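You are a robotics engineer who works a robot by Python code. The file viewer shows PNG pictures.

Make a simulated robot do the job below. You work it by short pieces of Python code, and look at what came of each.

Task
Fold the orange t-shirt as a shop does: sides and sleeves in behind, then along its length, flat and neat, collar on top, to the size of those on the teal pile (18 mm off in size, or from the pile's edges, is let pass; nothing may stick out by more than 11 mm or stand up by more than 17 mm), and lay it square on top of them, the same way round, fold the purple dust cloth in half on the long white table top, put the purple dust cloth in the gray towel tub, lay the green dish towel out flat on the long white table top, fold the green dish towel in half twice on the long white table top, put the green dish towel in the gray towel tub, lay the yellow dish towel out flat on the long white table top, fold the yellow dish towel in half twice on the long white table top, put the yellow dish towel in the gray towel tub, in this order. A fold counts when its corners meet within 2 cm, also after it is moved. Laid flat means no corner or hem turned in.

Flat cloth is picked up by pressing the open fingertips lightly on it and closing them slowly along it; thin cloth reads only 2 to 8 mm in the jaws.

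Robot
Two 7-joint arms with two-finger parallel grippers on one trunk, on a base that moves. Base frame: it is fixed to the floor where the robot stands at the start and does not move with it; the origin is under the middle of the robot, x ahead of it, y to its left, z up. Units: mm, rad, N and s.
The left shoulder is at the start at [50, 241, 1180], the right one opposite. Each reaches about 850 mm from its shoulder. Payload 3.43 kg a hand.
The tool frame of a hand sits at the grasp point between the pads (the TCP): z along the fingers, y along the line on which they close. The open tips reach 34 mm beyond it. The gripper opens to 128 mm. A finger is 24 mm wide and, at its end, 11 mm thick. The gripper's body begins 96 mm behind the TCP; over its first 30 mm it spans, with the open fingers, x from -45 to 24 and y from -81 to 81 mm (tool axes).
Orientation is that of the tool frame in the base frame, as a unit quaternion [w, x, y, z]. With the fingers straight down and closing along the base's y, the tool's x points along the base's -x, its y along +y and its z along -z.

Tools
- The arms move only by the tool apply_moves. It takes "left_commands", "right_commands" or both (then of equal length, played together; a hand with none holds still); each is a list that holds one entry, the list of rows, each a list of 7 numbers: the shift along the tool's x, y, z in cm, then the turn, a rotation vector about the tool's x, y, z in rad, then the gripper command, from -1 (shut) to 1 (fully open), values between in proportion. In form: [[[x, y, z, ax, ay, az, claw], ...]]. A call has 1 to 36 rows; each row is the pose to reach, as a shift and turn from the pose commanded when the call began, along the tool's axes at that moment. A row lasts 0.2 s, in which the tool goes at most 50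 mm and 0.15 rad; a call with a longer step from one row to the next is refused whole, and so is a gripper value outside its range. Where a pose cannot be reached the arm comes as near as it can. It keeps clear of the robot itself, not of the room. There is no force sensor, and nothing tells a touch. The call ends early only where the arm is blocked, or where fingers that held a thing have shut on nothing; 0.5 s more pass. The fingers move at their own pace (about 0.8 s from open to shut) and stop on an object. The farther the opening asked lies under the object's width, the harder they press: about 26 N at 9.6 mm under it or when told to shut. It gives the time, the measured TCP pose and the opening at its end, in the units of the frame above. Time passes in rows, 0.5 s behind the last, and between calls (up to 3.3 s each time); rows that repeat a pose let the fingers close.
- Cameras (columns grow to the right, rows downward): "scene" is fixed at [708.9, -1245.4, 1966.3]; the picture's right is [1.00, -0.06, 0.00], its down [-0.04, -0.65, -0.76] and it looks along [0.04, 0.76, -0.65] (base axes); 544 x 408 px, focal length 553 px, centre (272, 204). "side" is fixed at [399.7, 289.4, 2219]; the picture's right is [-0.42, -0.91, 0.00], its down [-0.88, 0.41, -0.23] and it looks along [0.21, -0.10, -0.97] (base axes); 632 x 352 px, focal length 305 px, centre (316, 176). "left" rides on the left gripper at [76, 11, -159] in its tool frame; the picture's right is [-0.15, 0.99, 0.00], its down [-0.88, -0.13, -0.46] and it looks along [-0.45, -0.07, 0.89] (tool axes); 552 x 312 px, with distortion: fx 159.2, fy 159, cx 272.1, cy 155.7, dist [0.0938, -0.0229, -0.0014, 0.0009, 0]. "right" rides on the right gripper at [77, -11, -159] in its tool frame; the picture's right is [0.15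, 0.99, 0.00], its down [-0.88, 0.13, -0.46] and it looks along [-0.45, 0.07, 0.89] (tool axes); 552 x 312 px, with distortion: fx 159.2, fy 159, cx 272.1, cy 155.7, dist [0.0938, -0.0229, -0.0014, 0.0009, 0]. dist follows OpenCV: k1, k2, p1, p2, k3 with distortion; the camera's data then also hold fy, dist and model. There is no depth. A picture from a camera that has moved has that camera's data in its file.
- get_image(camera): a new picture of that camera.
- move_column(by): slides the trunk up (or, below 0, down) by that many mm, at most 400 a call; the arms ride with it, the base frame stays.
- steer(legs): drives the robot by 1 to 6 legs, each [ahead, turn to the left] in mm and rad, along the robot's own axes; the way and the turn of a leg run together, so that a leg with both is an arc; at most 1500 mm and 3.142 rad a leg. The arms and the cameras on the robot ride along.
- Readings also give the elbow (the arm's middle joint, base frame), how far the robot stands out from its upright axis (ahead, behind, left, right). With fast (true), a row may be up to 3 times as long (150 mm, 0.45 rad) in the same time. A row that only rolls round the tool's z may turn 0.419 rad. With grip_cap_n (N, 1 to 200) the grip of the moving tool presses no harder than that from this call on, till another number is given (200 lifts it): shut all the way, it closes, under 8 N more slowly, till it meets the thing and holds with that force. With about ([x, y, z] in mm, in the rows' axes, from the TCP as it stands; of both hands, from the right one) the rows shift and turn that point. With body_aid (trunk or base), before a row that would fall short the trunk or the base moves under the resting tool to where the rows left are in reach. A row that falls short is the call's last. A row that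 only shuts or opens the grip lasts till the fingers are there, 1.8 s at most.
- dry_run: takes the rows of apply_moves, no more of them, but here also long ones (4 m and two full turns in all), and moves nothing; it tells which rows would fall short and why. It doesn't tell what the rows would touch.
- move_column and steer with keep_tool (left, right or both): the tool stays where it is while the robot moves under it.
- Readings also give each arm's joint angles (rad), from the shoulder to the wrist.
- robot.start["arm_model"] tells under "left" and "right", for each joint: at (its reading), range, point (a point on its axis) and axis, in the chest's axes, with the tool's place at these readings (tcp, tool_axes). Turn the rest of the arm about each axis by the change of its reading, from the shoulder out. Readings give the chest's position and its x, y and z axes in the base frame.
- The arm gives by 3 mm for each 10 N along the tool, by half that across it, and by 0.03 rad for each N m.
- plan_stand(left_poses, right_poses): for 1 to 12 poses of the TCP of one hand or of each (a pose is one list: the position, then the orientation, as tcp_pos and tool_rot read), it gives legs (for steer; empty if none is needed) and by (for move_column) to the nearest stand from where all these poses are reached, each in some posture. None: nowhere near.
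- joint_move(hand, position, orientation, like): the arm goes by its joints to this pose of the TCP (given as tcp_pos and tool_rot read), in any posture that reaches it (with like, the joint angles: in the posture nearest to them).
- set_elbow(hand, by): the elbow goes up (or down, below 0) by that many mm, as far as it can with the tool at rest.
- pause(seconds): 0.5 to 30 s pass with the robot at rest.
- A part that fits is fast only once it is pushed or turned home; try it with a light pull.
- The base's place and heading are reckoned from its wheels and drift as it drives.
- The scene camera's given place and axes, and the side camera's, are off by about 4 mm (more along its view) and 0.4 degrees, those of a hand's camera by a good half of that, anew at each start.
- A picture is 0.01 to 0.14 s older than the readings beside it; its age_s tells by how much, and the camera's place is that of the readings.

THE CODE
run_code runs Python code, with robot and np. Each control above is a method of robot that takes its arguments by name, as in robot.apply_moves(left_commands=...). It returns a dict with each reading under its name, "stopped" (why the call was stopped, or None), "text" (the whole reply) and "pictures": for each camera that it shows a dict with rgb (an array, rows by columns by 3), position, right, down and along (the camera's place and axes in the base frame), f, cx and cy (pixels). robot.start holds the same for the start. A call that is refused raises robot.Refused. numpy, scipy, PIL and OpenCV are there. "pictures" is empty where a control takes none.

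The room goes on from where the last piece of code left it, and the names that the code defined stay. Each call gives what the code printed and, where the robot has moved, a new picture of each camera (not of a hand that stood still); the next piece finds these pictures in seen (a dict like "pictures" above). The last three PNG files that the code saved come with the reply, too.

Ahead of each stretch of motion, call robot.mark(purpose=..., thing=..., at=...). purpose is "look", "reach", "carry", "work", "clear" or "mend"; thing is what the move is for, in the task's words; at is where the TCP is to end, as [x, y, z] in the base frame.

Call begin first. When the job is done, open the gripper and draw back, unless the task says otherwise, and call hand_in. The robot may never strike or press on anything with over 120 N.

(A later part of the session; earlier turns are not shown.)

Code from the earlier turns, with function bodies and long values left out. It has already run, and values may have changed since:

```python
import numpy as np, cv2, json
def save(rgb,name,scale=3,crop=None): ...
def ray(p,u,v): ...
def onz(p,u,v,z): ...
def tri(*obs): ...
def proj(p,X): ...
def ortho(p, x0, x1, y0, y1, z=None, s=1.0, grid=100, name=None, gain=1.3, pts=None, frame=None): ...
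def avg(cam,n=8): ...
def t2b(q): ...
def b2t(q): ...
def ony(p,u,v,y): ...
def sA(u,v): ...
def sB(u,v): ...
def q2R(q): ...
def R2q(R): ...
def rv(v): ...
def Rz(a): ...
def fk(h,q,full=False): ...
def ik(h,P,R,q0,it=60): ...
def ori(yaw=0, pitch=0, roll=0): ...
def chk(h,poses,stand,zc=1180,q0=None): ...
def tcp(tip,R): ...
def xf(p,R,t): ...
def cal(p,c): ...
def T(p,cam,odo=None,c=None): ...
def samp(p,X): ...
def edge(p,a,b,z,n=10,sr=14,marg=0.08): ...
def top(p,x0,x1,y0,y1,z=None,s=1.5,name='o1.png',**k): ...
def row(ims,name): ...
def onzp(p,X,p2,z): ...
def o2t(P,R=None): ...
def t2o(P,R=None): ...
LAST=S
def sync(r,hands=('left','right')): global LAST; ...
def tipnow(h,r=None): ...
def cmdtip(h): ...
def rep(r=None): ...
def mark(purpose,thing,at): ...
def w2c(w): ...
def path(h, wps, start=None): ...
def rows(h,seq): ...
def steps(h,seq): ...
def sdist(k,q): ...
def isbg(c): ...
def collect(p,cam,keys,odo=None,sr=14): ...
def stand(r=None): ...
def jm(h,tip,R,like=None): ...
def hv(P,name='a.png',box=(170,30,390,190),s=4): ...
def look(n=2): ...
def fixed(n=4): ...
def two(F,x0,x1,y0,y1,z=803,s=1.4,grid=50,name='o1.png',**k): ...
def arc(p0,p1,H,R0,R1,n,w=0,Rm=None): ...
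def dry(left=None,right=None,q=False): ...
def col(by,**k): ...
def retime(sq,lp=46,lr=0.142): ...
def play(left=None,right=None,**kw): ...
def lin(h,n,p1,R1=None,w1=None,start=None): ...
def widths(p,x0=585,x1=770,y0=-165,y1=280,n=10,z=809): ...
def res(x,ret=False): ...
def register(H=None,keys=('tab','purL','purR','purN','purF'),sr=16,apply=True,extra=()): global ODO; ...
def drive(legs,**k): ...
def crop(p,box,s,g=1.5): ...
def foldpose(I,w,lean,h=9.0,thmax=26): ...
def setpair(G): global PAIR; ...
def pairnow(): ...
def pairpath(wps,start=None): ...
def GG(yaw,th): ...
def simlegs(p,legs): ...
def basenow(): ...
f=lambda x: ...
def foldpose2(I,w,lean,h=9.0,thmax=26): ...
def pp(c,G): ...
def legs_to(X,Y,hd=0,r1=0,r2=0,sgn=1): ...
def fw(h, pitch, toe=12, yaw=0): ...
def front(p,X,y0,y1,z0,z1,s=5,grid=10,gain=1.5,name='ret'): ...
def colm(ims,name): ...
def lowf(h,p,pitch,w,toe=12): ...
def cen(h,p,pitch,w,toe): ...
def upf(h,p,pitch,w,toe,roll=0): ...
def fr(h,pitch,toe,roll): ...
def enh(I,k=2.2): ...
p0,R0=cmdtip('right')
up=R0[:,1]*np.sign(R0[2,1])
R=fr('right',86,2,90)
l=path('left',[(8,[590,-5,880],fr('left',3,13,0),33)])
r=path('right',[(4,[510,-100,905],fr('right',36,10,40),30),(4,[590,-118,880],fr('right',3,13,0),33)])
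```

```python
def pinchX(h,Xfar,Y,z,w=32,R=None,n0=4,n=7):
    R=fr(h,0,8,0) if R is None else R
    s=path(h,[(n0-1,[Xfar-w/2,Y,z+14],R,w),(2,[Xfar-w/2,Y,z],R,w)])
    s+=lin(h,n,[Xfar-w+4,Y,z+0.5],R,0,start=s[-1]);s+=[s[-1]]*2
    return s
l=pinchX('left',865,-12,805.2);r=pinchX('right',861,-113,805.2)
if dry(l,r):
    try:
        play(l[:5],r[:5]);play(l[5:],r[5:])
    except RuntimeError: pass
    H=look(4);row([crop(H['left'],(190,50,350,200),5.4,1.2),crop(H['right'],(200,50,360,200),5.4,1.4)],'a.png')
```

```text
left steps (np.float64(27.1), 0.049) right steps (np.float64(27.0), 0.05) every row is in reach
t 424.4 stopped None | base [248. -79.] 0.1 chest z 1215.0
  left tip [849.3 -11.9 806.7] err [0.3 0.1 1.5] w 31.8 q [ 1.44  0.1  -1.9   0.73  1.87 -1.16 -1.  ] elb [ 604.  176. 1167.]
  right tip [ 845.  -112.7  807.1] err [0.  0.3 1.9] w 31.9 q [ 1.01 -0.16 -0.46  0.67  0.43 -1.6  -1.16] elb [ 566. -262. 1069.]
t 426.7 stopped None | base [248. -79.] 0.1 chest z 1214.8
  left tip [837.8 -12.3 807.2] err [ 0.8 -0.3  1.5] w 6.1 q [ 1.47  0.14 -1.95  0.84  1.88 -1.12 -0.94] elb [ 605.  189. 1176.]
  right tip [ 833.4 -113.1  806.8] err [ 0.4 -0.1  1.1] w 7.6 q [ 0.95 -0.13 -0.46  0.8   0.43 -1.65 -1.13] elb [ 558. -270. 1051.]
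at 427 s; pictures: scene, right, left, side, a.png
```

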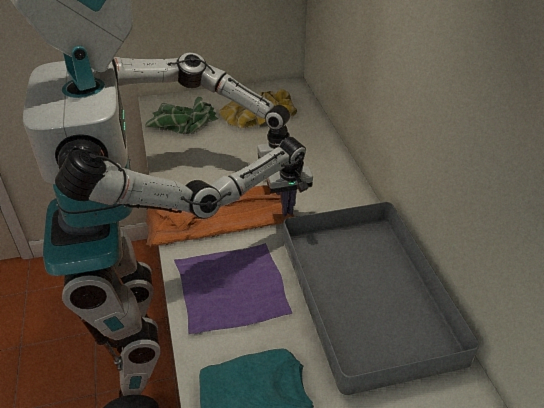

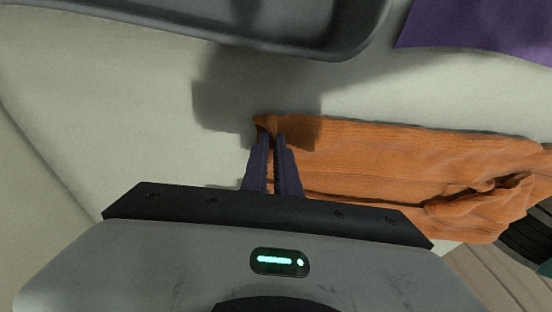

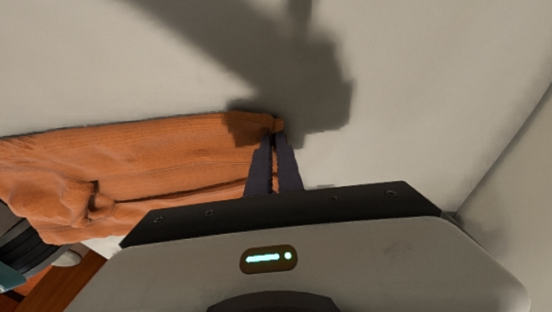

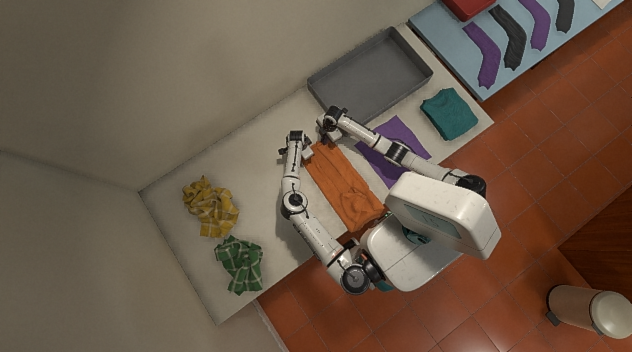

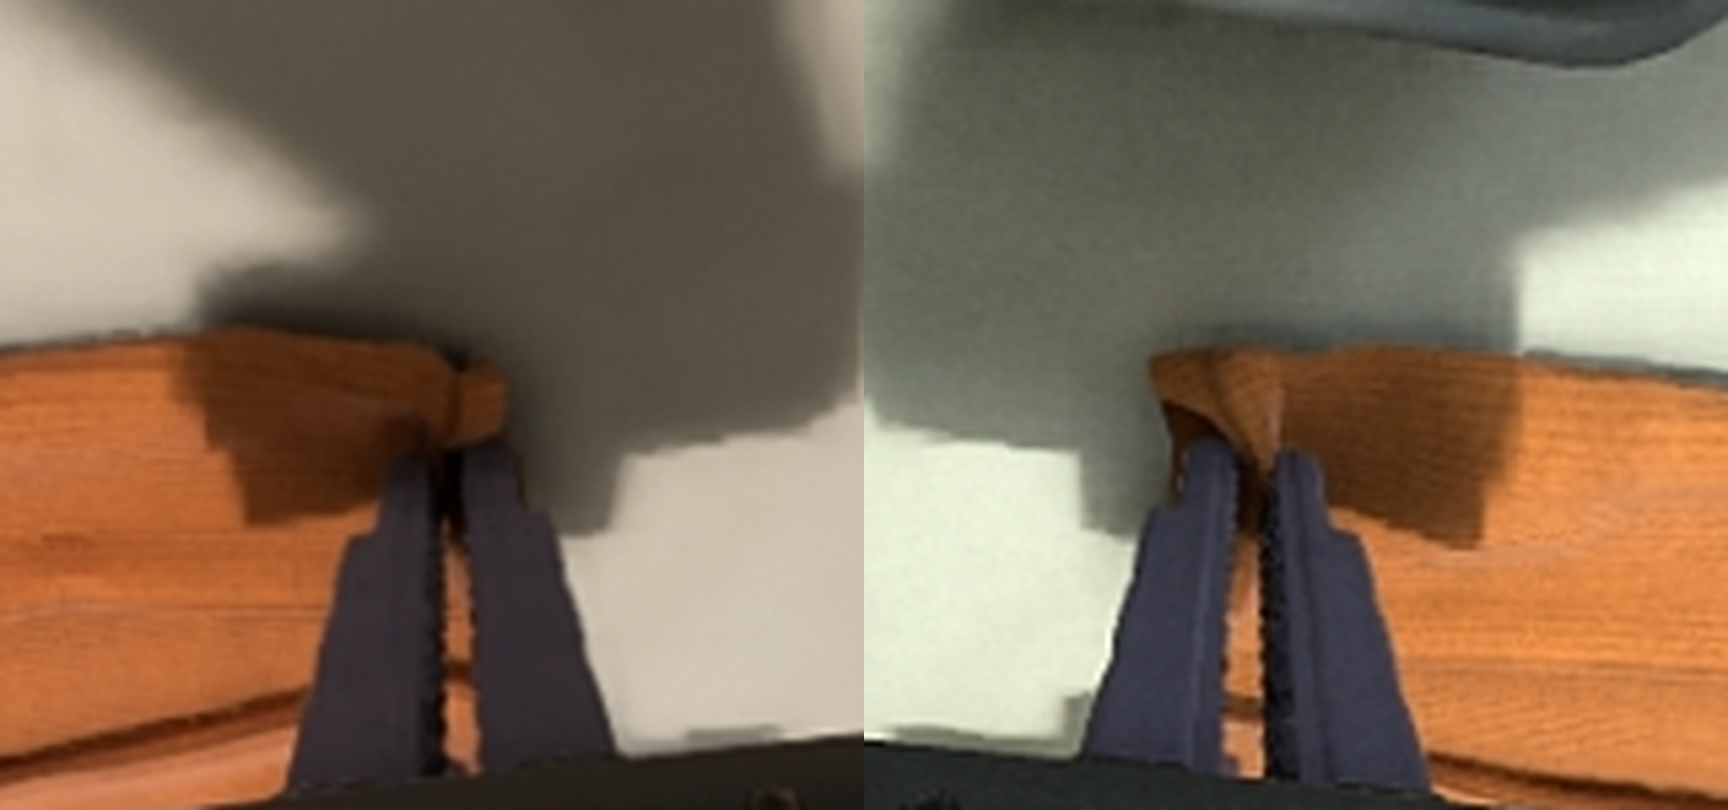

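```python
mark('work','orange t-shirt',[428,-55,856])
setpair(GG(90,0));c,G=pairnow();print(c)
l,r=pairpath([(2,[826,-62,850],GG(90,0),None),(3,[790,-61,918],GG(90,-4),None),(3,[722,-59,972],GG(90,-10),None)])
if dry(l,r):
    play(l,r,show=False)
    drive([[-170,0]])
    H=look(4);register(H,keys=('tab','purL','purR','purN','purF'),sr=14);rep()
    F=fixed(6)
    row([crop(F['scene'],(125,135,275,260),6,1.4),crop(F['side'],(300,148,402,240),8,1.3)],'b.png')
    row([crop(H['left'],(170,40,400,205),3.8,1.3),crop(H['right'],(150,40,380,205),3.8,1.6)],'a.png')
```

```text
[835.  -62.5 805.7]
left steps (np.float64(37.5), 0.044) right steps (np.float64(37.4), 0.044) every row is in reach
t 431.2 stopped None | base [ 82. -76.] 0.2 chest z 1215.3
  left tip [554.8  -9.1 972.3] err [0. 0. 0.] w 5.5 q [ 1.95  0.5  -1.96  1.84  1.72 -1.11 -0.31] elb [ 394.  296. 1312.]
  right tip [ 551.9 -110.2  971.5] err [0. 0. 0.] w 7.5 q [ 1.01  0.21 -0.82  1.79  0.93 -2.01 -0.45] elb [ 397. -371. 1064.]
register n [7, 13] base shift [-2.   4.3] turn deg -0.28 rms 1.46
t 431.2 stopped None | base [ 80. -72.] -0.1 chest z 1215.3
  left tip [553.1  -7.1 972.3] err [0. 0. 0.] w 5.5 q [ 1.95  0.5  -1.96  1.84  1.72 -1.11 -0.31] elb [ 394.  299. 1312.]
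  right tip [ 549.6 -108.2  971.5] err [0. 0. 0.] w 7.5 q [ 1.01  0.21 -0.82  1.79  0.93 -2.01 -0.45] elb [ 394. -368. 1064.]
at 431 s; pictures: scene, right, left, side, b.png, a.png
```

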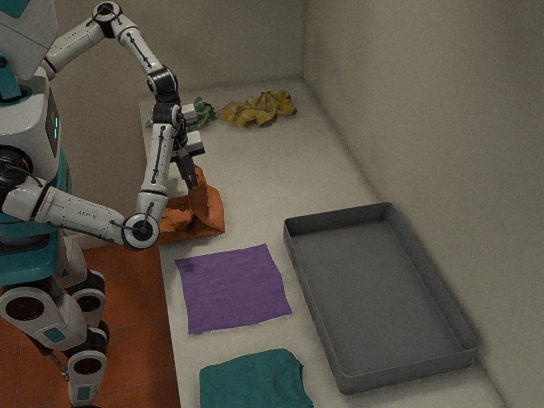

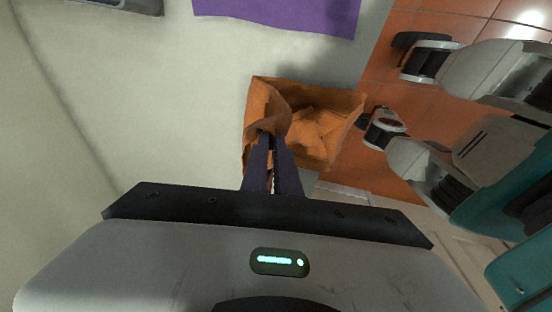

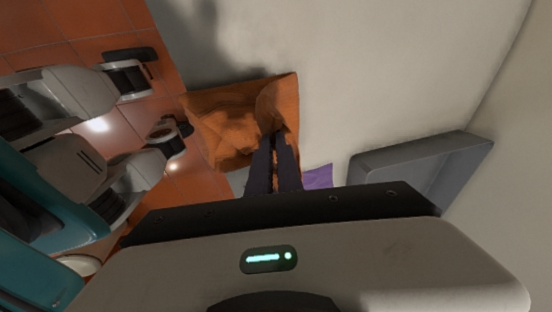

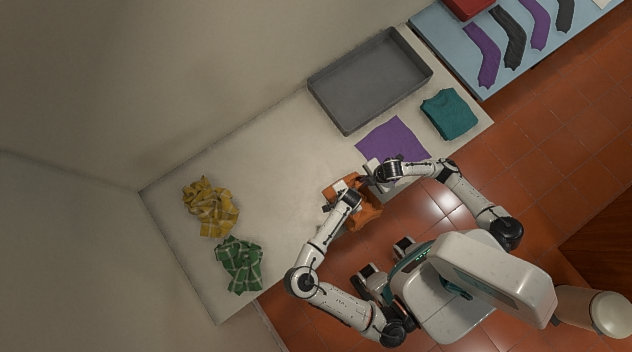

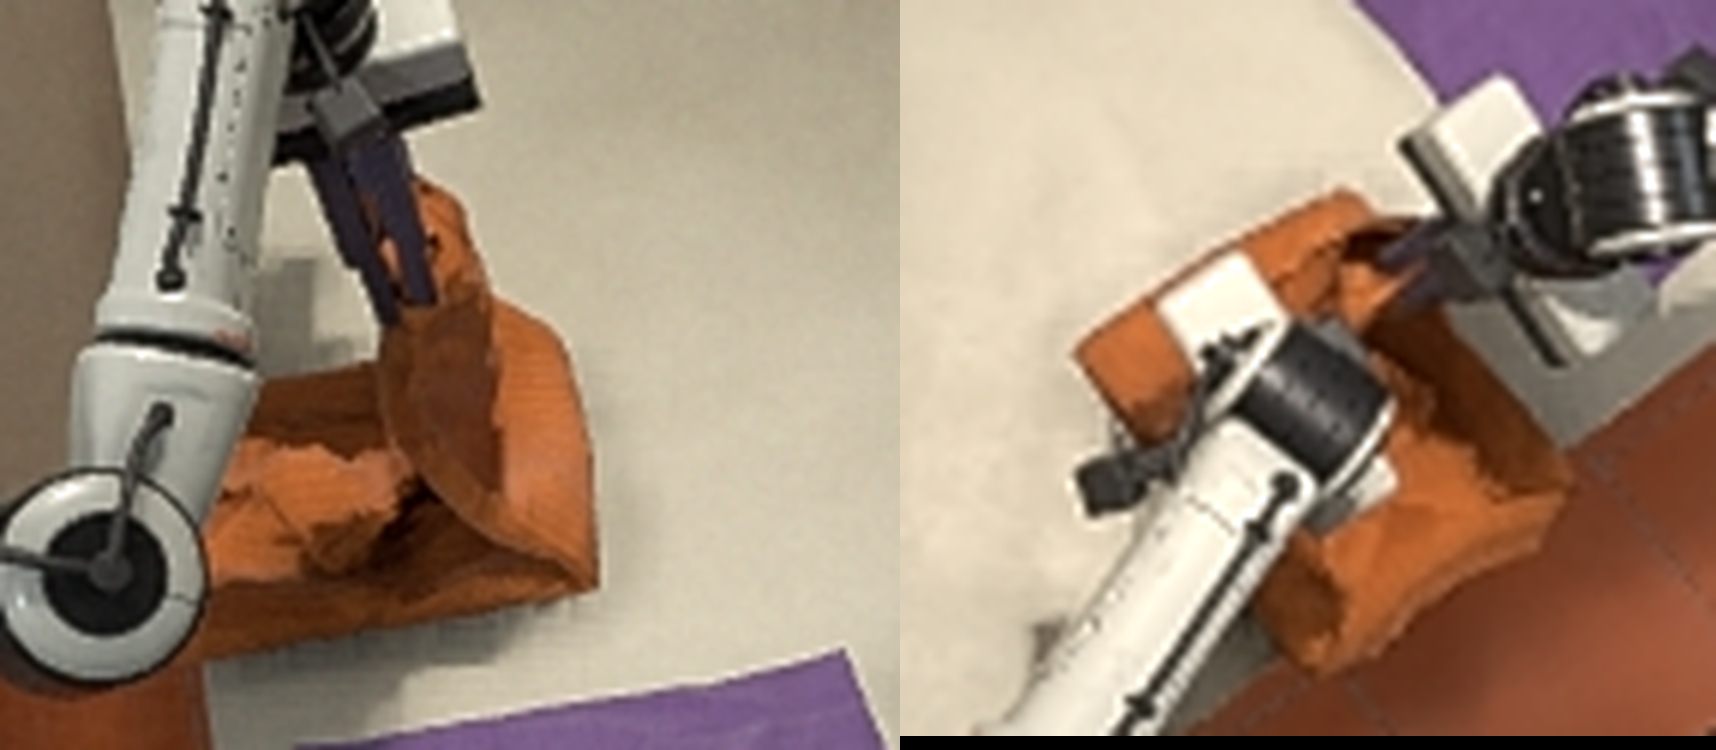

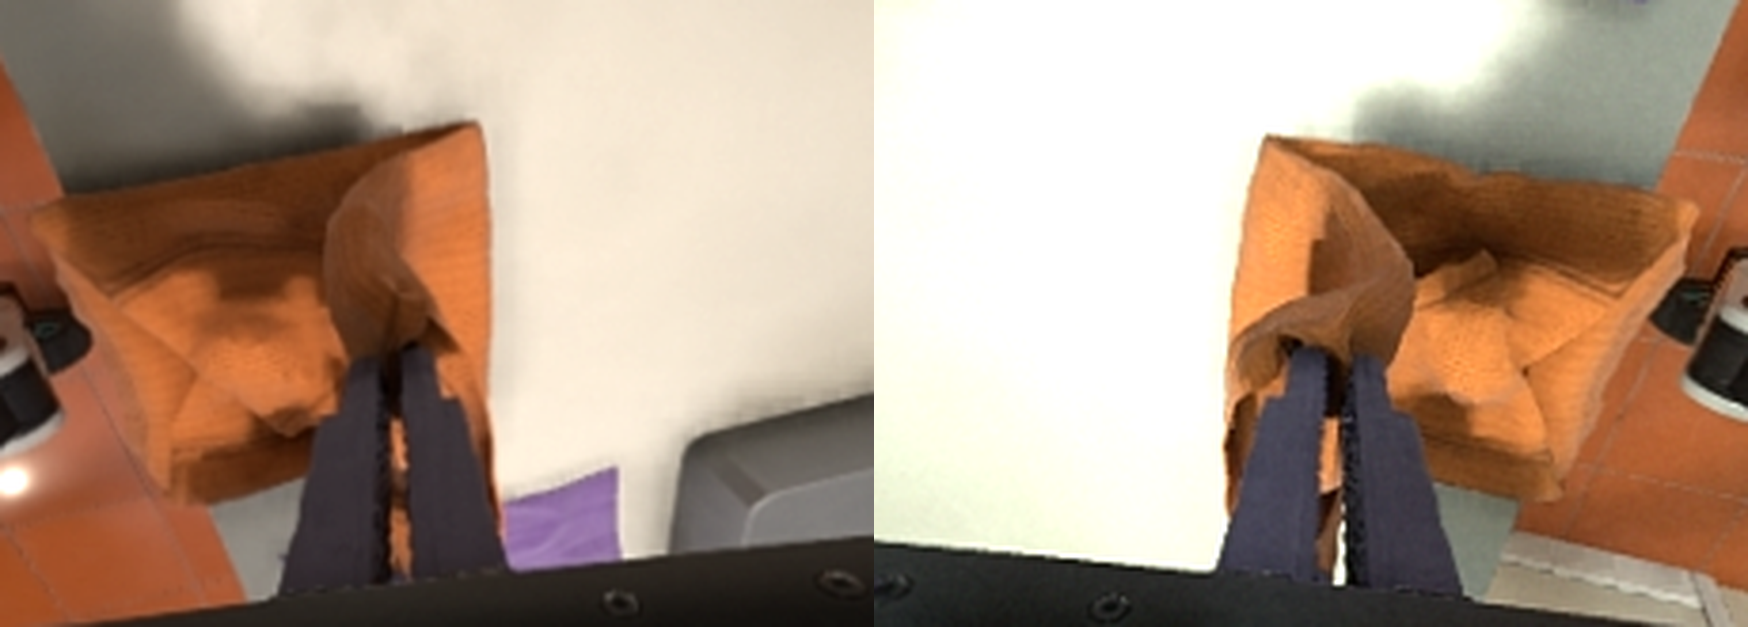

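```python
r_=robot.set_elbow(hand='right',by=220);sync(r_,['right']);rep(r_)
c,G=pairnow();print(c)
l,r=pairpath([(3,[490,-56,925],GG(90,-22),None),(3,[452,-55,865],GG(90,-30),None),(3,[445,-55,832],GG(90,-32),None)])
if dry(l,r):
    play(l,r)
    H=look(6);F=fixed(8);HT={c:T(H[c],c) for c in H}
    row([top(F['side'],360,670,-200,90,z=812,s=2,name='ret',grid=20)]+[top(HT[c],360,670,-200,90,z=812,s=2,name='ret',grid=20) for c in HT],'a.png')
    row([crop(H['left'],(170,40,400,205),3.8,1.3),crop(H['right'],(150,40,380,205),3.8,1.5)],'b.png')
```

```text
t 433.1 stopped None | base [ 78. -76.] -0.3 chest z 1215.2
  left tip [553.   -7.2 972.1] err [-0.1 -0.1 -0.2] w 5.5 q [ 1.95  0.5  -1.97  1.84  1.72 -1.11 -0.31] elb [ 393.  298. 1313.]
  right tip [ 549.3 -107.9  971.3] err [0. 0. 0.] w 7.5 q [ 1.81  0.43 -1.8   1.79  1.62 -1.23 -0.22] elb [ 409. -428. 1280.]
[550.724 -57.625 971.938]
left steps (np.float64(34.7), 0.088) right steps (np.float64(34.5), 0.088) every row is in reach
t 436.6 stopped None | base [ 78. -76.] -0.3 chest z 1216.4
  left tip [447.1  -4.  832.8] err [ 0.4  0.5 -0.2] w 5.4 q [ 1.59  0.39 -2.27  2.36  0.47 -1.3   0.7 ] elb [ 422.  268. 1208.]
  right tip [ 443.3 -105.7  831. ] err [ 0.  -0.2  0.1] w 7.3 q [ 1.52  0.26 -2.18  2.27  0.55 -1.37  0.69] elb [ 429. -381. 1190.]
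at 437 s; pictures: scene, right, left, side, a.png, b.png
```

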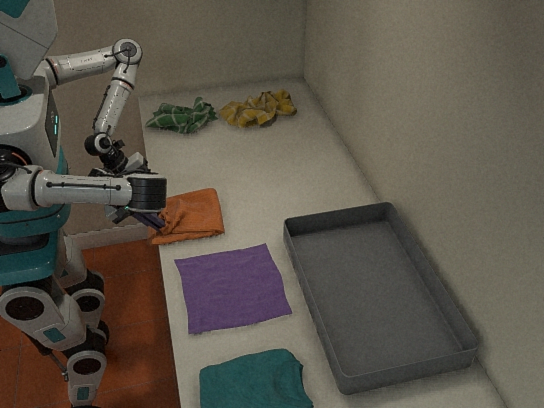

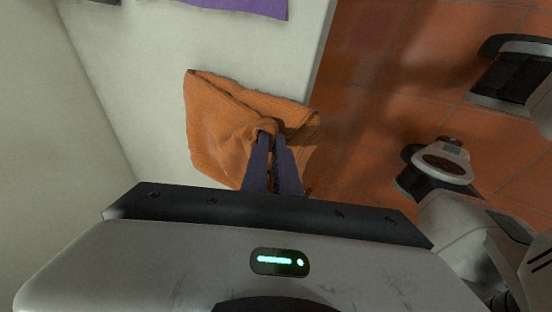

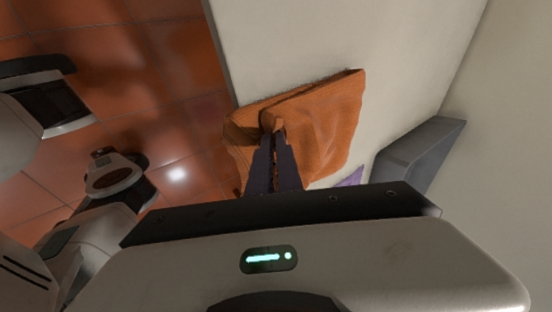

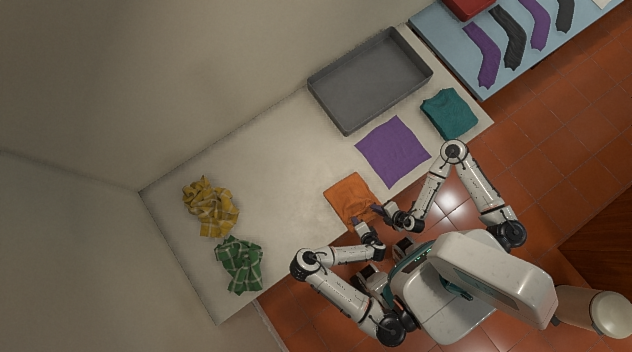

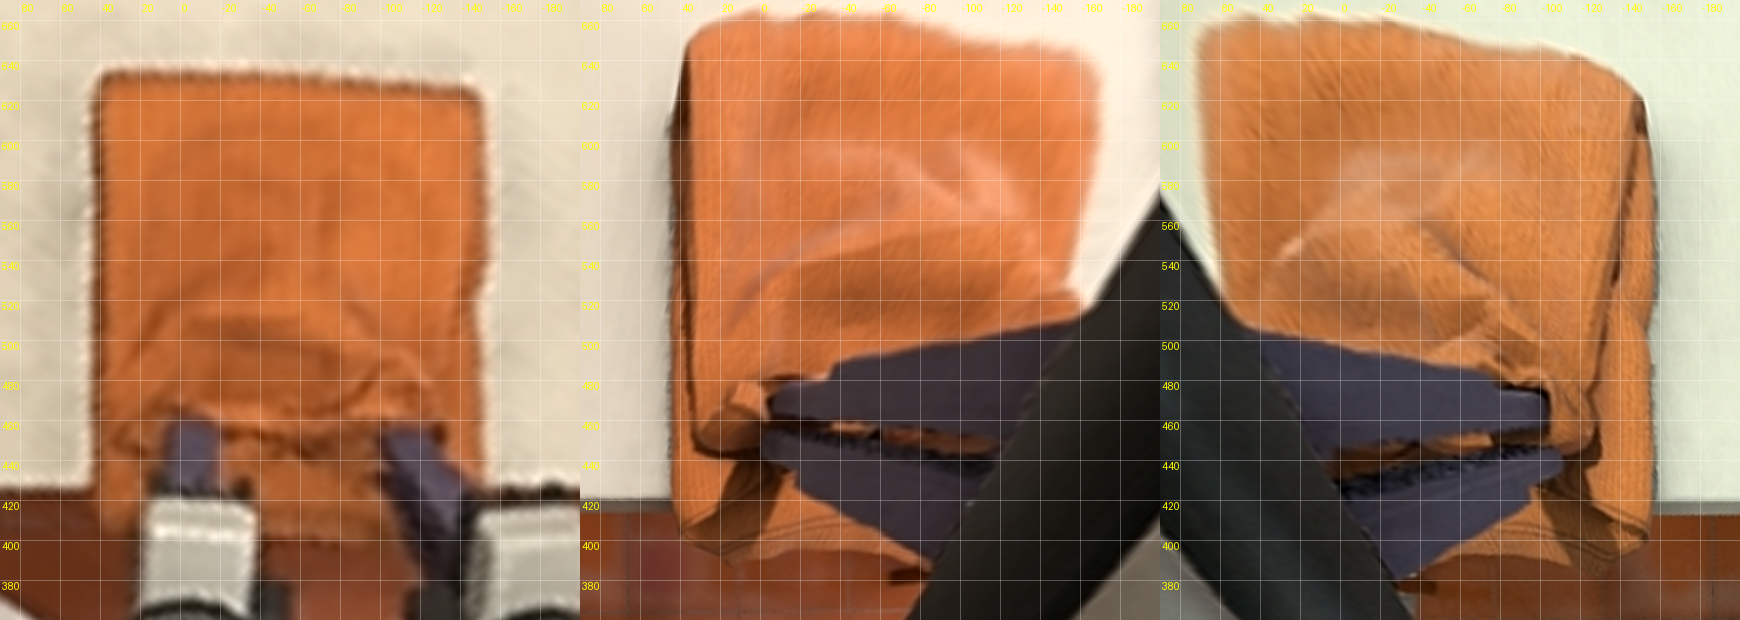

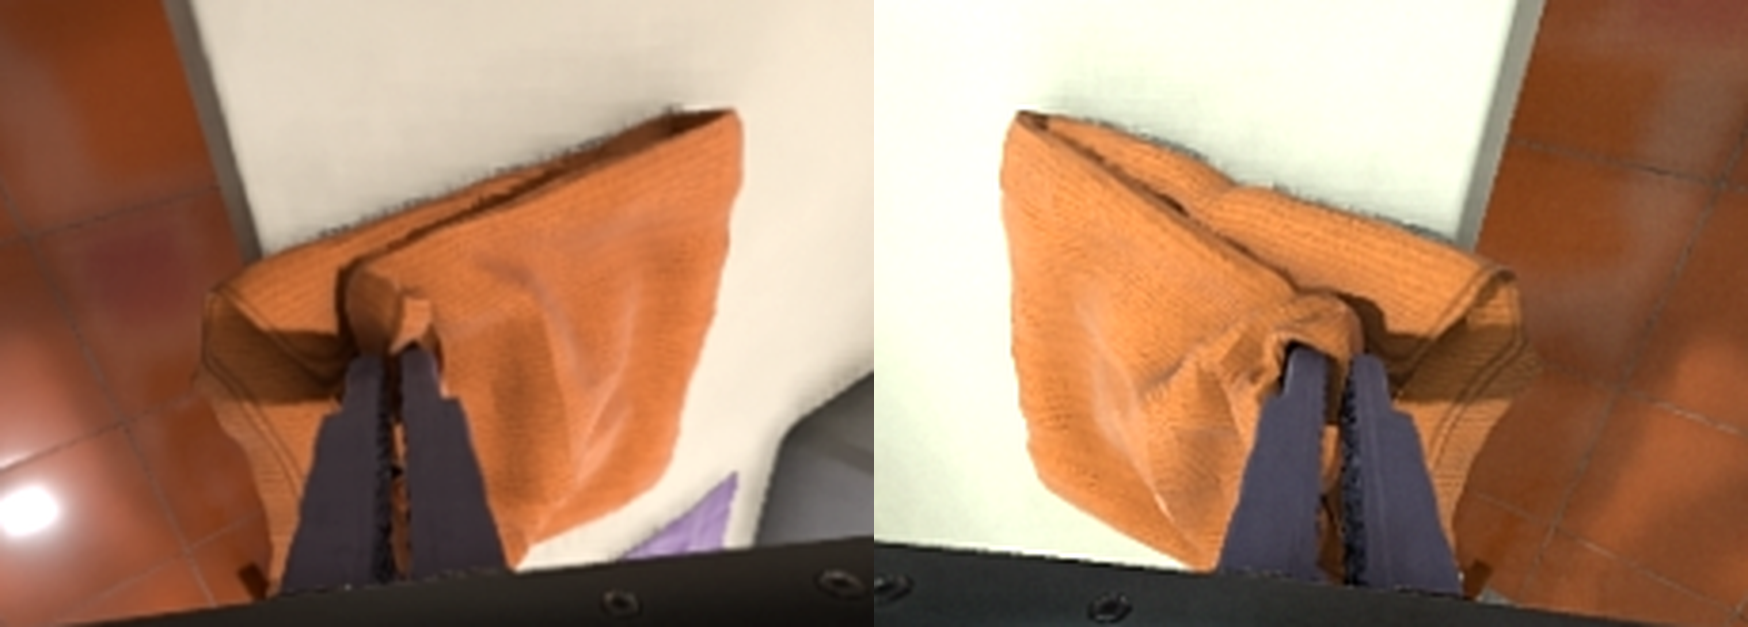

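```python
def farf(h,p,pitch,w,toe=8):
    return upf(h,p,pitch,w,toe)
l=path('left',[(2,*farf('left',[450,-8,828],22,6)),(2,*farf('left',[456,-8,822],10,30)),(2,*farf('left',[446,-8,816],6,36)),(3,*farf('left',[422,-8,813.5],4,36)),(2,*farf('left',[402,-8,812],4,36)),(3,*farf('left',[398,20,870],4,36,20))])
r=path('right',[(2,*farf('right',[448,-108,828],22,8)),(2,*farf('right',[454,-108,822],10,30)),(2,*farf('right',[444,-108,816],6,36)),(3,*farf('right',[420,-108,813.5],4,36)),(2,*farf('right',[400,-108,812],4,36)),(3,*farf('right',[398,-135,870],4,36,20))])
l=[(p,R,0) for p,R,w in l[:2]]+l[2:];r=[(p,R,0) for p,R,w in r[:2]]+r[2:]
if dry(l,r):
    play(l,r)
    H=look(6);F=fixed(8);HT={c:T(H[c],c) for c in H}
    row([top(F['side'],360,670,-200,90,z=812,s=2,name='ret',grid=20)]+[top(HT[c],360,670,-200,90,z=812,s=2,name='ret',grid=20) for c in HT],'a.png')
    row([crop(H['left'],(200,50,400,205),4.3,1.2),crop(H['right'],(150,50,350,205),4.3,1.4)],'b.png')
```

```text
left steps (np.float64(31.9), 0.115) right steps (np.float64(31.6), 0.115) every row is in reach
t 440.0 stopped None | base [ 78. -76.] -0.3 chest z 1214.9
  left tip [380.8  20.  869.2] err [ 0.7 -0.   0.5] w 36.3 q [ 1.79  0.83 -2.21  2.4   1.2  -0.8   0.05] elb [ 347.  384. 1251.]
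  right tip [ 379.5 -135.1  869.5] err [-0.5 -0.1  0.8] w 36.3 q [ 1.71  0.7  -2.1   2.37  1.18 -0.86  0.17] elb [ 373. -504. 1239.]
at 440 s; pictures: scene, right, left, side, a.png, b.png
```

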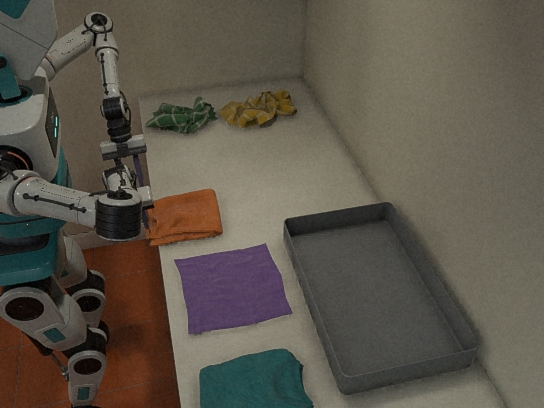

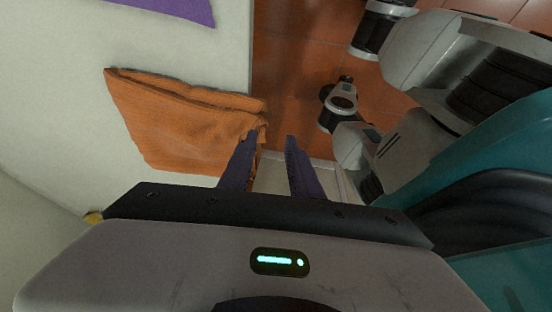

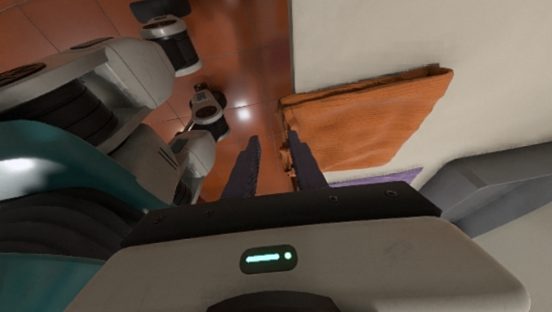

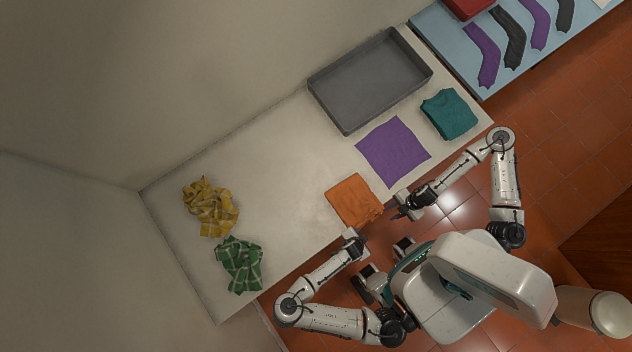

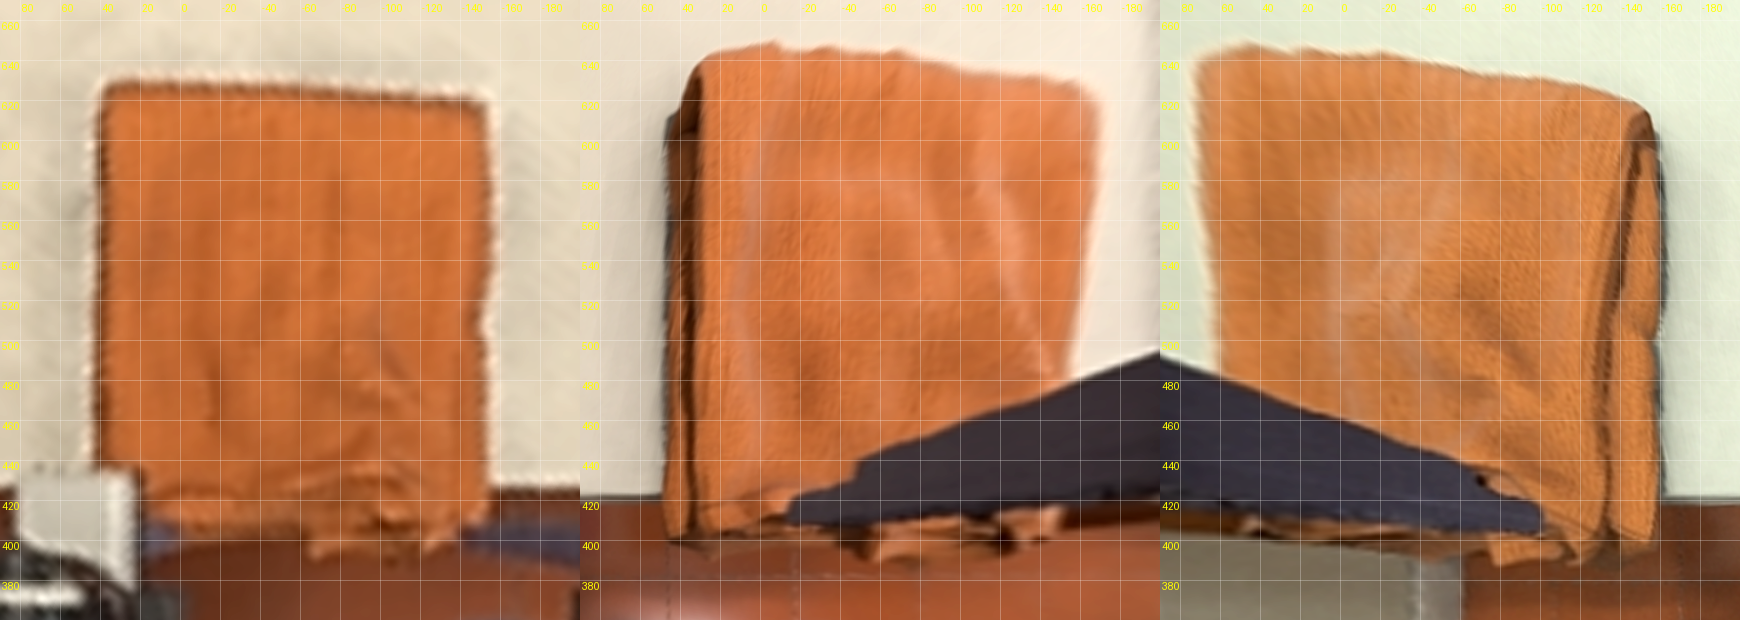

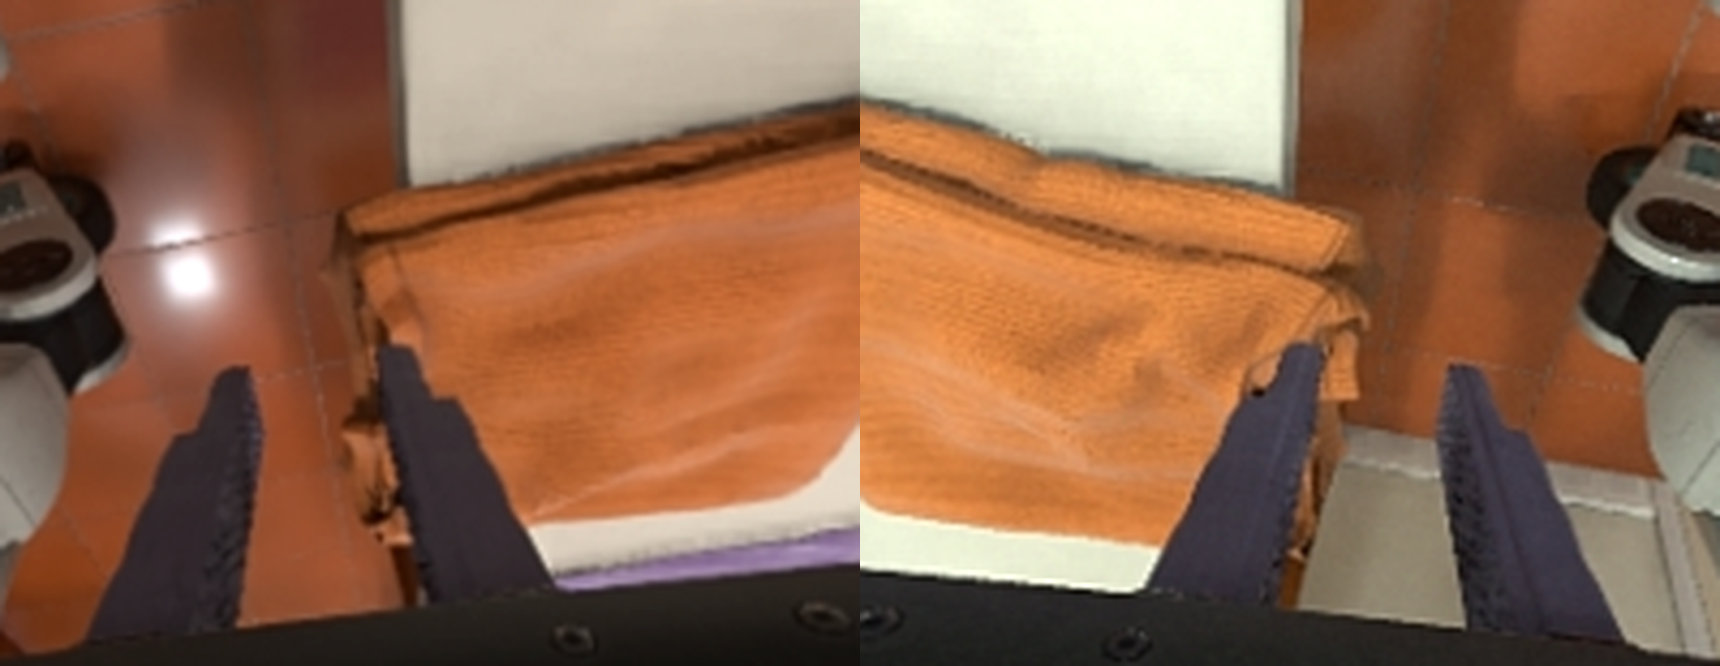

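```python
F=fixed(6);b=basenow();print(b,LAST['stands out'])
row([top(F['side'],-350,600,-500,400,z=z,s=0.9,name='ret',grid=100,gain=1.6) for z in(100,)]+[crop(F['scene'],(0,200,200,408),4,1.6)],'a.png')
row([top(HT[c],0,700,-500,400,z=100,s=0.95,name='ret',grid=100,gain=1.5) for c in HT],'b.png')
```

```text
[ 77.811 -76.125  -0.005] [360.0, 280.0, 530.0, 500.0]
at 440 s; pictures: a.png, b.png
```

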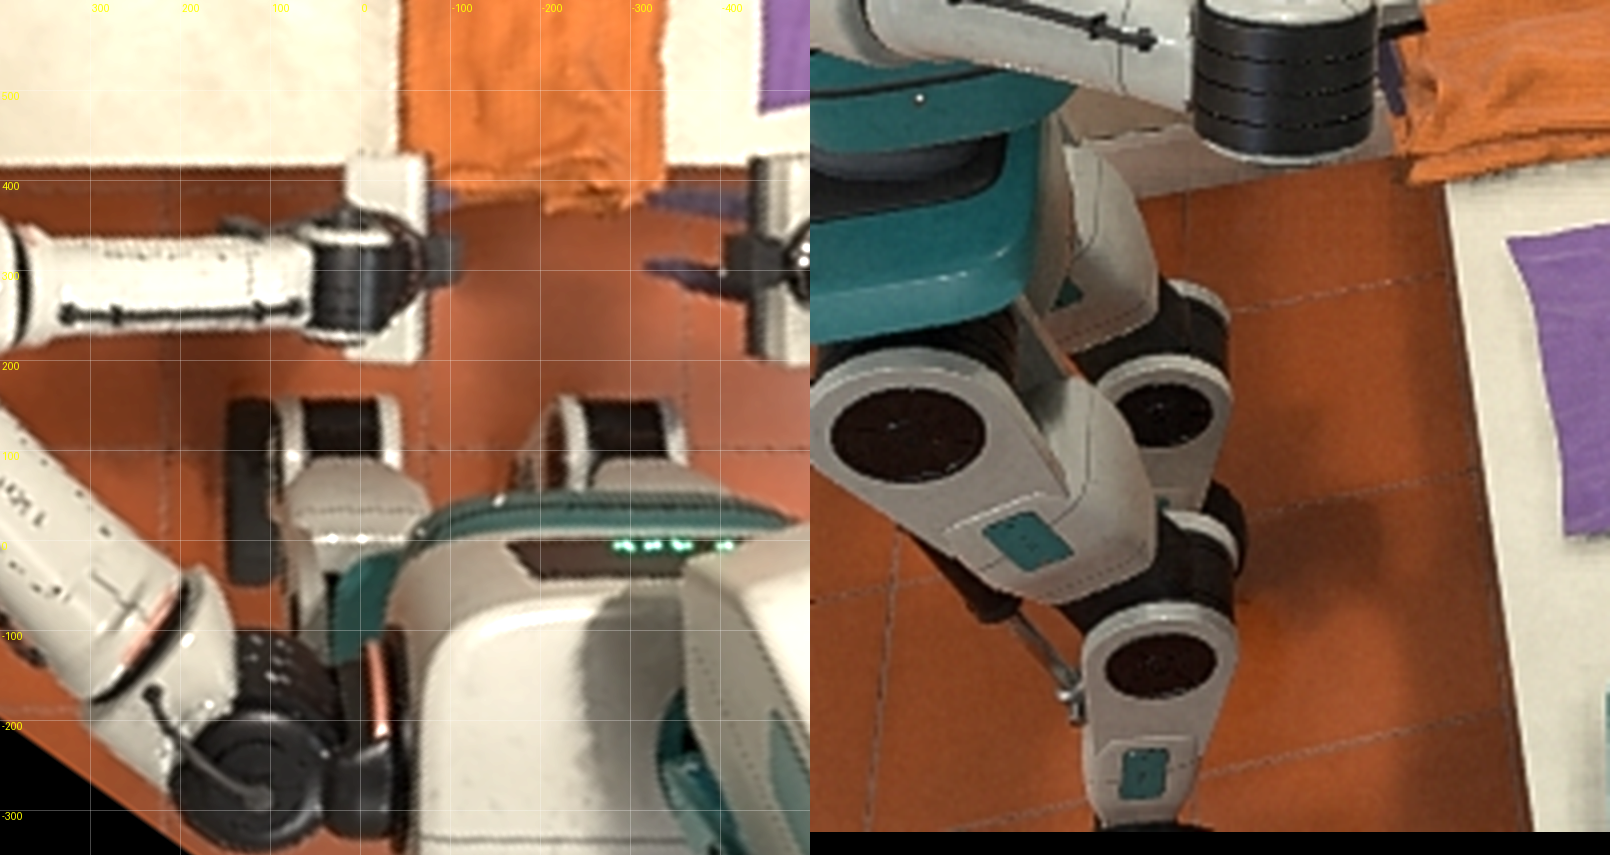

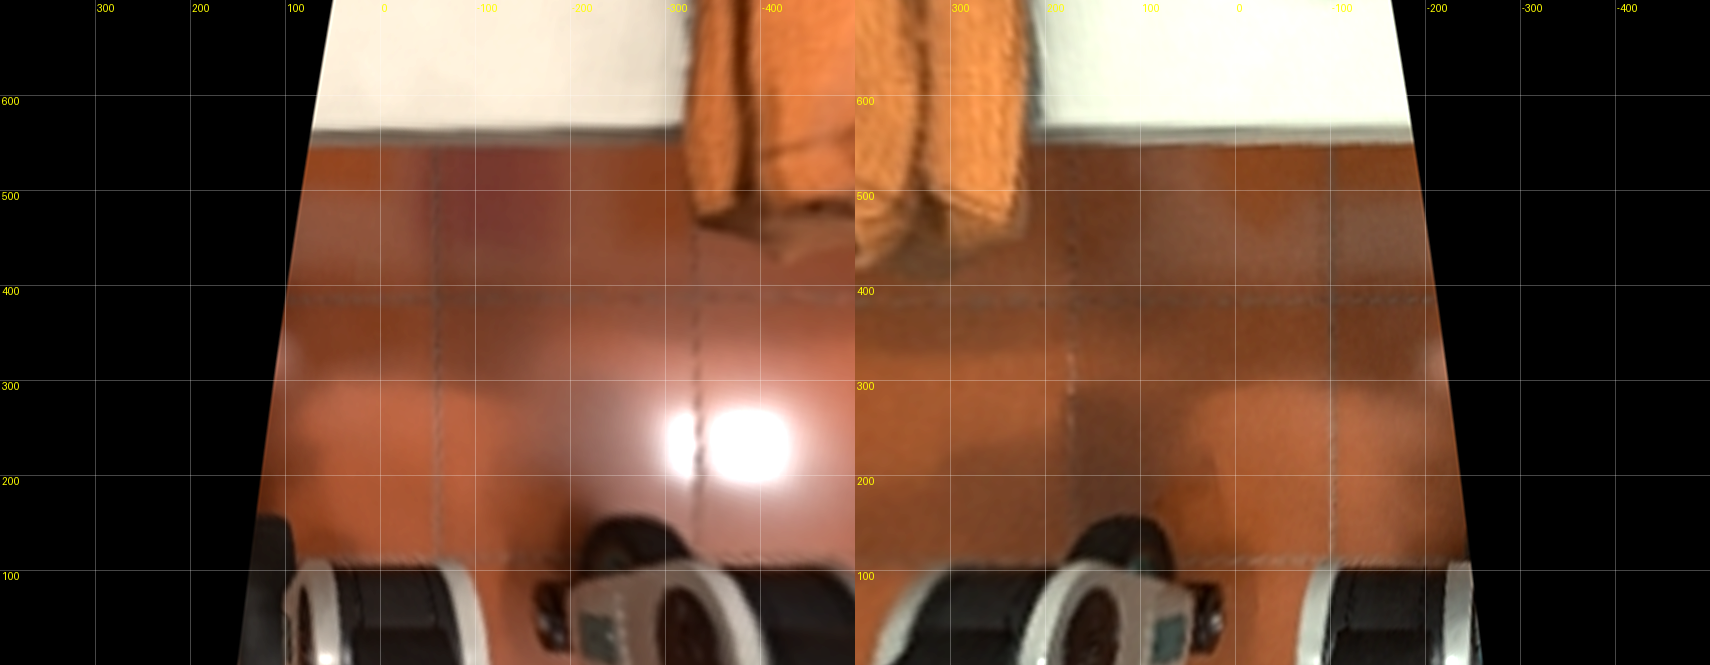

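```python
def sgR(h,phi,inpl,outp,yaw=0):
    s=1 if h=='left' else -1
    z=np.array([0,-s,0.]);x=np.array([1.,0,0]);R=np.c_[x,np.cross(z,x),z]
    return Rz(np.radians(yaw))@rv([0,np.radians(phi),0])@rv([s*np.radians(outp),0,0])@Rz(s*np.radians(inpl))@R
for h in('left','right'): print(h,sgR(h,0,15,20)[:,2].round(2),sgR(h,90,15,0)[:,2].round(2),sgR(h,180,12,-28)[:,2].round(2))
st,zc=stand()
for h,s in(('left',1),('right',-1)):
    q=chk(h,[(tcp(p,R),R) for p,R in[([395,-55+s*125,830],sgR(h,0,15,40)),([410,-55+s*61,812],sgR(h,0,15,20)),([440,-55+s*61,930],sgR(h,35,15,12)),([480,-65+s*61,1090],sgR(h,90,15,0))]],st,zc,LAST[h+'_joint angles'])
    chk(h,[(tcp(p,R),R) for p,R in[([500,-703+s*61,1070],sgR(h,90,15,0)),([620,-703+s*61,990],sgR(h,130,15,-10)),([692,-703+s*61,850],sgR(h,180,12,-28))]],(165,-703,0),zc,q[-1])
print(tri((F['side'],*proj(F['side'],[545,-880,800])),(F['scene'],*proj(F['scene'],[545,-880,800]))))
```

```text
left [ 0.26 -0.91 -0.33] [ 0.   -0.97 -0.26] [-0.21 -0.86 -0.46]
right [ 0.26  0.91 -0.33] [ 0.    0.97 -0.26] [-0.21  0.86 -0.46]
left [386.  95. 851.] err 0.2 0.0 q [ 1.61  1.32 -2.54  2.21 -0.17  0.08 -0.77] elb [ 220.  463. 1202.]
left [401.  37. 823.] err 0.0 0.0 q [ 0.68  1.15 -1.68  1.9   0.21  0.4  -1.2 ] elb [ 220.  441. 1101.]
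left [437.  38. 941.] err 0.0 0.0 q [ 1.46  1.2  -2.16  2.01  0.03  0.54 -0.08] elb [ 257.  448. 1190.]
left [ 480.   29. 1099.] err 0.1 0.0 q [ 2.08  1.11 -2.38  1.99  0.11  0.76  1.26] elb [ 269.  437. 1276.]
left [ 500. -609. 1079.] err 0.1 0.0 q [ 2.05  1.26 -2.39  2.23 -0.05  0.62  1.3 ] elb [ 316. -170. 1251.]
left [ 621. -610. 1000.] err 0.0 0.0 q [ 1.79  0.83 -2.36  1.64  0.27  0.86  1.72] elb [ 432. -242. 1248.]
left [ 699. -613.  866.] err 0.1 0.0 q [ 1.4   0.32 -2.42  0.69  0.27  1.31  2.63] elb [ 506. -376. 1150.]
right [ 386. -205.  851.] err 0.2 0.0 q [ 1.46  1.2  -2.38  2.24 -0.13 -0.06 -0.76] elb [ 248. -601. 1187.]
right [ 401. -147.  823.] err 0.0 0.0 q [ 0.5   1.05 -1.45  1.92 -0.12  0.28 -0.92] elb [ 209. -576. 1066.]
right [ 437. -148.  941.] err 0.3 0.0 q [ 1.31  1.11 -1.99  2.04 -0.06  0.42  0.02] elb [ 271. -587. 1168.]
right [ 480. -159. 1099.] err 0.1 0.0 q [ 2.02  1.06 -2.31  2.    0.12  0.7   1.26] elb [ 280. -580. 1274.]
right [ 500. -797. 1079.] err 0.1 0.0 q [ 2.03  1.27 -2.37  2.23 -0.06  0.62  1.31] elb [  316. -1236.  1249.]
right [ 621. -796. 1000.] err 0.0 0.0 q [ 1.78  0.83 -2.36  1.64  0.26  0.85  1.73] elb [  432. -1164.  1247.]
right [ 699. -793.  866.] err 0.1 0.0 q [ 1.4   0.32 -2.41  0.69  0.27  1.31  2.63] elb [  506. -1030.  1149.]
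(array([ 544.983, -879.955,  799.919]), [0.0, 0.0])
at 440 s; pictures: none, as the robot has not moved
```

```python
def sgp(h,p,inpl,outp,w,phi=0):
    R=sgR(h,phi,inpl,outp);up=R[:,1]*np.sign(R[2,1]);return (np.array(p,float)+up*w/2,R,w)
l=path('left',[(6,[385,70,850],sgR('left',0,18,55),50),(5,*sgp('left',[392,68,785],16,20,52))])
r=path('right',[(6,[385,-185,850],sgR('right',0,18,55),50),(5,*sgp('right',[392,-178,785],16,20,52))])
if dry(l,r):
    mark('reach','orange t-shirt shoulders',[401,-55,822])
    play(l,r)
    H=look(6)
    row([crop(H['left'],(170,40,390,205),4,1.3),crop(H['right'],(160,40,380,205),4,1.6)],'b.png')
    def sideview(p,Y,x0,x1,z0,z1,s=5,gain=1.3):
        q=xf(p,Rz(np.pi/2),np.zeros(3));return front(q,-Y,x0,x1,z0,z1,s=s,gain=gain)
    row([sideview(T(H['left'],'left'),45,350,520,750,860),sideview(T(H['right'],'right'),-155,350,520,750,860,gain=1.7)],'a.png')
```

```text
left steps (np.float64(14.9), 0.346) right steps (np.float64(15.1), 0.346) left hand would fall short: row 4, 5, 9, 10, 11 (row 4: joint 4 at its end (1 is at the shoulder); short by 15.0 mm and 0.349 rad; another posture of the arm reaches the last pose; with body_aid the robot looks for a place from which the rows are in reach)
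right hand would fall short: row 4, 5 (row 4: joint 4 at its end (1 is at the shoulder); short by 8.0 mm and 0.175 rad; another posture of the arm reaches the last pose; with body_aid the robot looks for a place from which the rows are in reach)
at 440 s; pictures: scene, side
```

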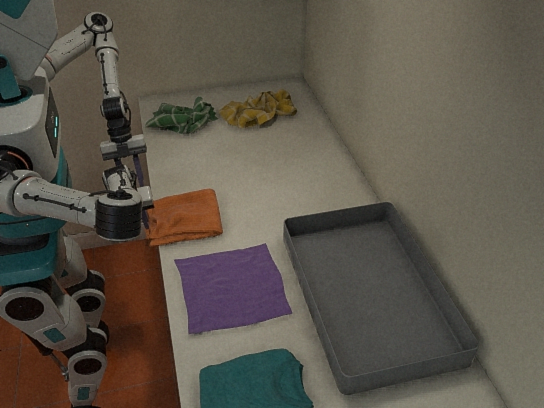

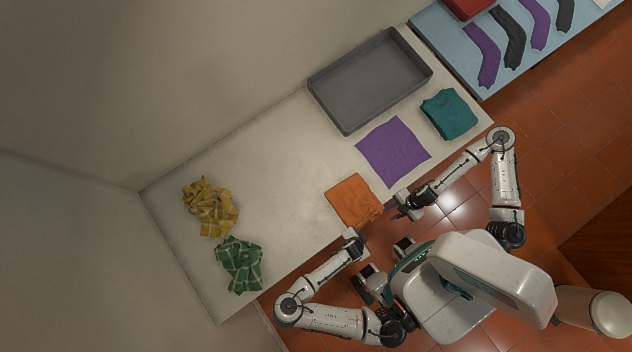

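```python
for h,s,ye in(('left',1,68),('right',-1,-178)):
  for mid in[([405,ye,850],0,55),([410,ye,850],-8,45),([400,ye,830],5,40),([400,ye+s*30,840],0,35)]:
    sq=path(h,[(8,mid[0],sgR(h,0,mid[1],mid[2]),50),(4,*sgp(h,[392,ye,785],16,20,52))])
    print(h,mid,end=' ');ok=dry(sq if h=='left' else None,sq if h=='right' else None,q=True);print(ok)
```

```text
left ([405, 68, 850], 0, 55) left hand would fall short: row 11, 12 (row 11: joint 7 at its end (1 is at the shoulder); short by 13.0 mm and 0.14 rad; another posture of the arm reaches the last pose; with body_aid the robot looks for a place from which the rows are in reach)
False
left ([410, 68, 850], -8, 45) left hand would fall short: row 11, 12 (row 11: joint 7 at its end (1 is at the shoulder); short by 18.0 mm and 0.157 rad; another posture of the arm reaches the last pose; with body_aid the robot looks for a place from which the rows are in reach)
False
left ([400, 68, 830], 5, 40) left hand would fall short: row 10, 11, 12 (row 10: joint 7 at its end (1 is at the shoulder); short by 7.0 mm and 0.087 rad; another posture of the arm reaches the last pose; with body_aid the robot looks for a place from which the rows are in reach)
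False
left ([400, 98, 840], 0, 35) left hand would fall short: row 10, 11, 12 (row 10: joint 7 at its end (1 is at the shoulder); short by 19.0 mm and 0.122 rad; another posture of the arm reaches the last pose; with body_aid the robot looks for a place from which the rows are in reach)
False
right ([405, -178, 850], 0, 55) right hand would fall short: row 11, 12 (row 11: joint 7 at its end (1 is at the shoulder); short by 6.0 mm and 0.052 rad; another posture of the arm reaches the last pose; with body_aid the robot looks for a place from which the rows are in reach)
False
right ([410, -178, 850], -8, 45) right hand would fall short: row 11, 12 (row 11: joint 7 at its end (1 is at the shoulder); short by 10.0 mm and 0.07 rad; another posture of the arm reaches the last pose; with body_aid the robot looks for a place from which the rows are in reach)
False
right ([400, -178, 830], 5, 40) right hand would fall short: row 11, 12 (row 11: joint 7 at its end (1 is at the shoulder); short by 10.0 mm and 0.105 rad; another posture of the arm reaches the last pose; with body_aid the robot looks for a place from which the rows are in reach)
False
right ([400, -208, 840], 0, 35) right hand would fall short: row 10, 11, 12 (row 10: joint 7 at its end (1 is at the shoulder); short by 8.0 mm and 0.052 rad; another posture of the arm reaches the last pose; with body_aid the robot looks for a place from which the rows are in reach)
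False
at 440 s; pictures: scene, side
```

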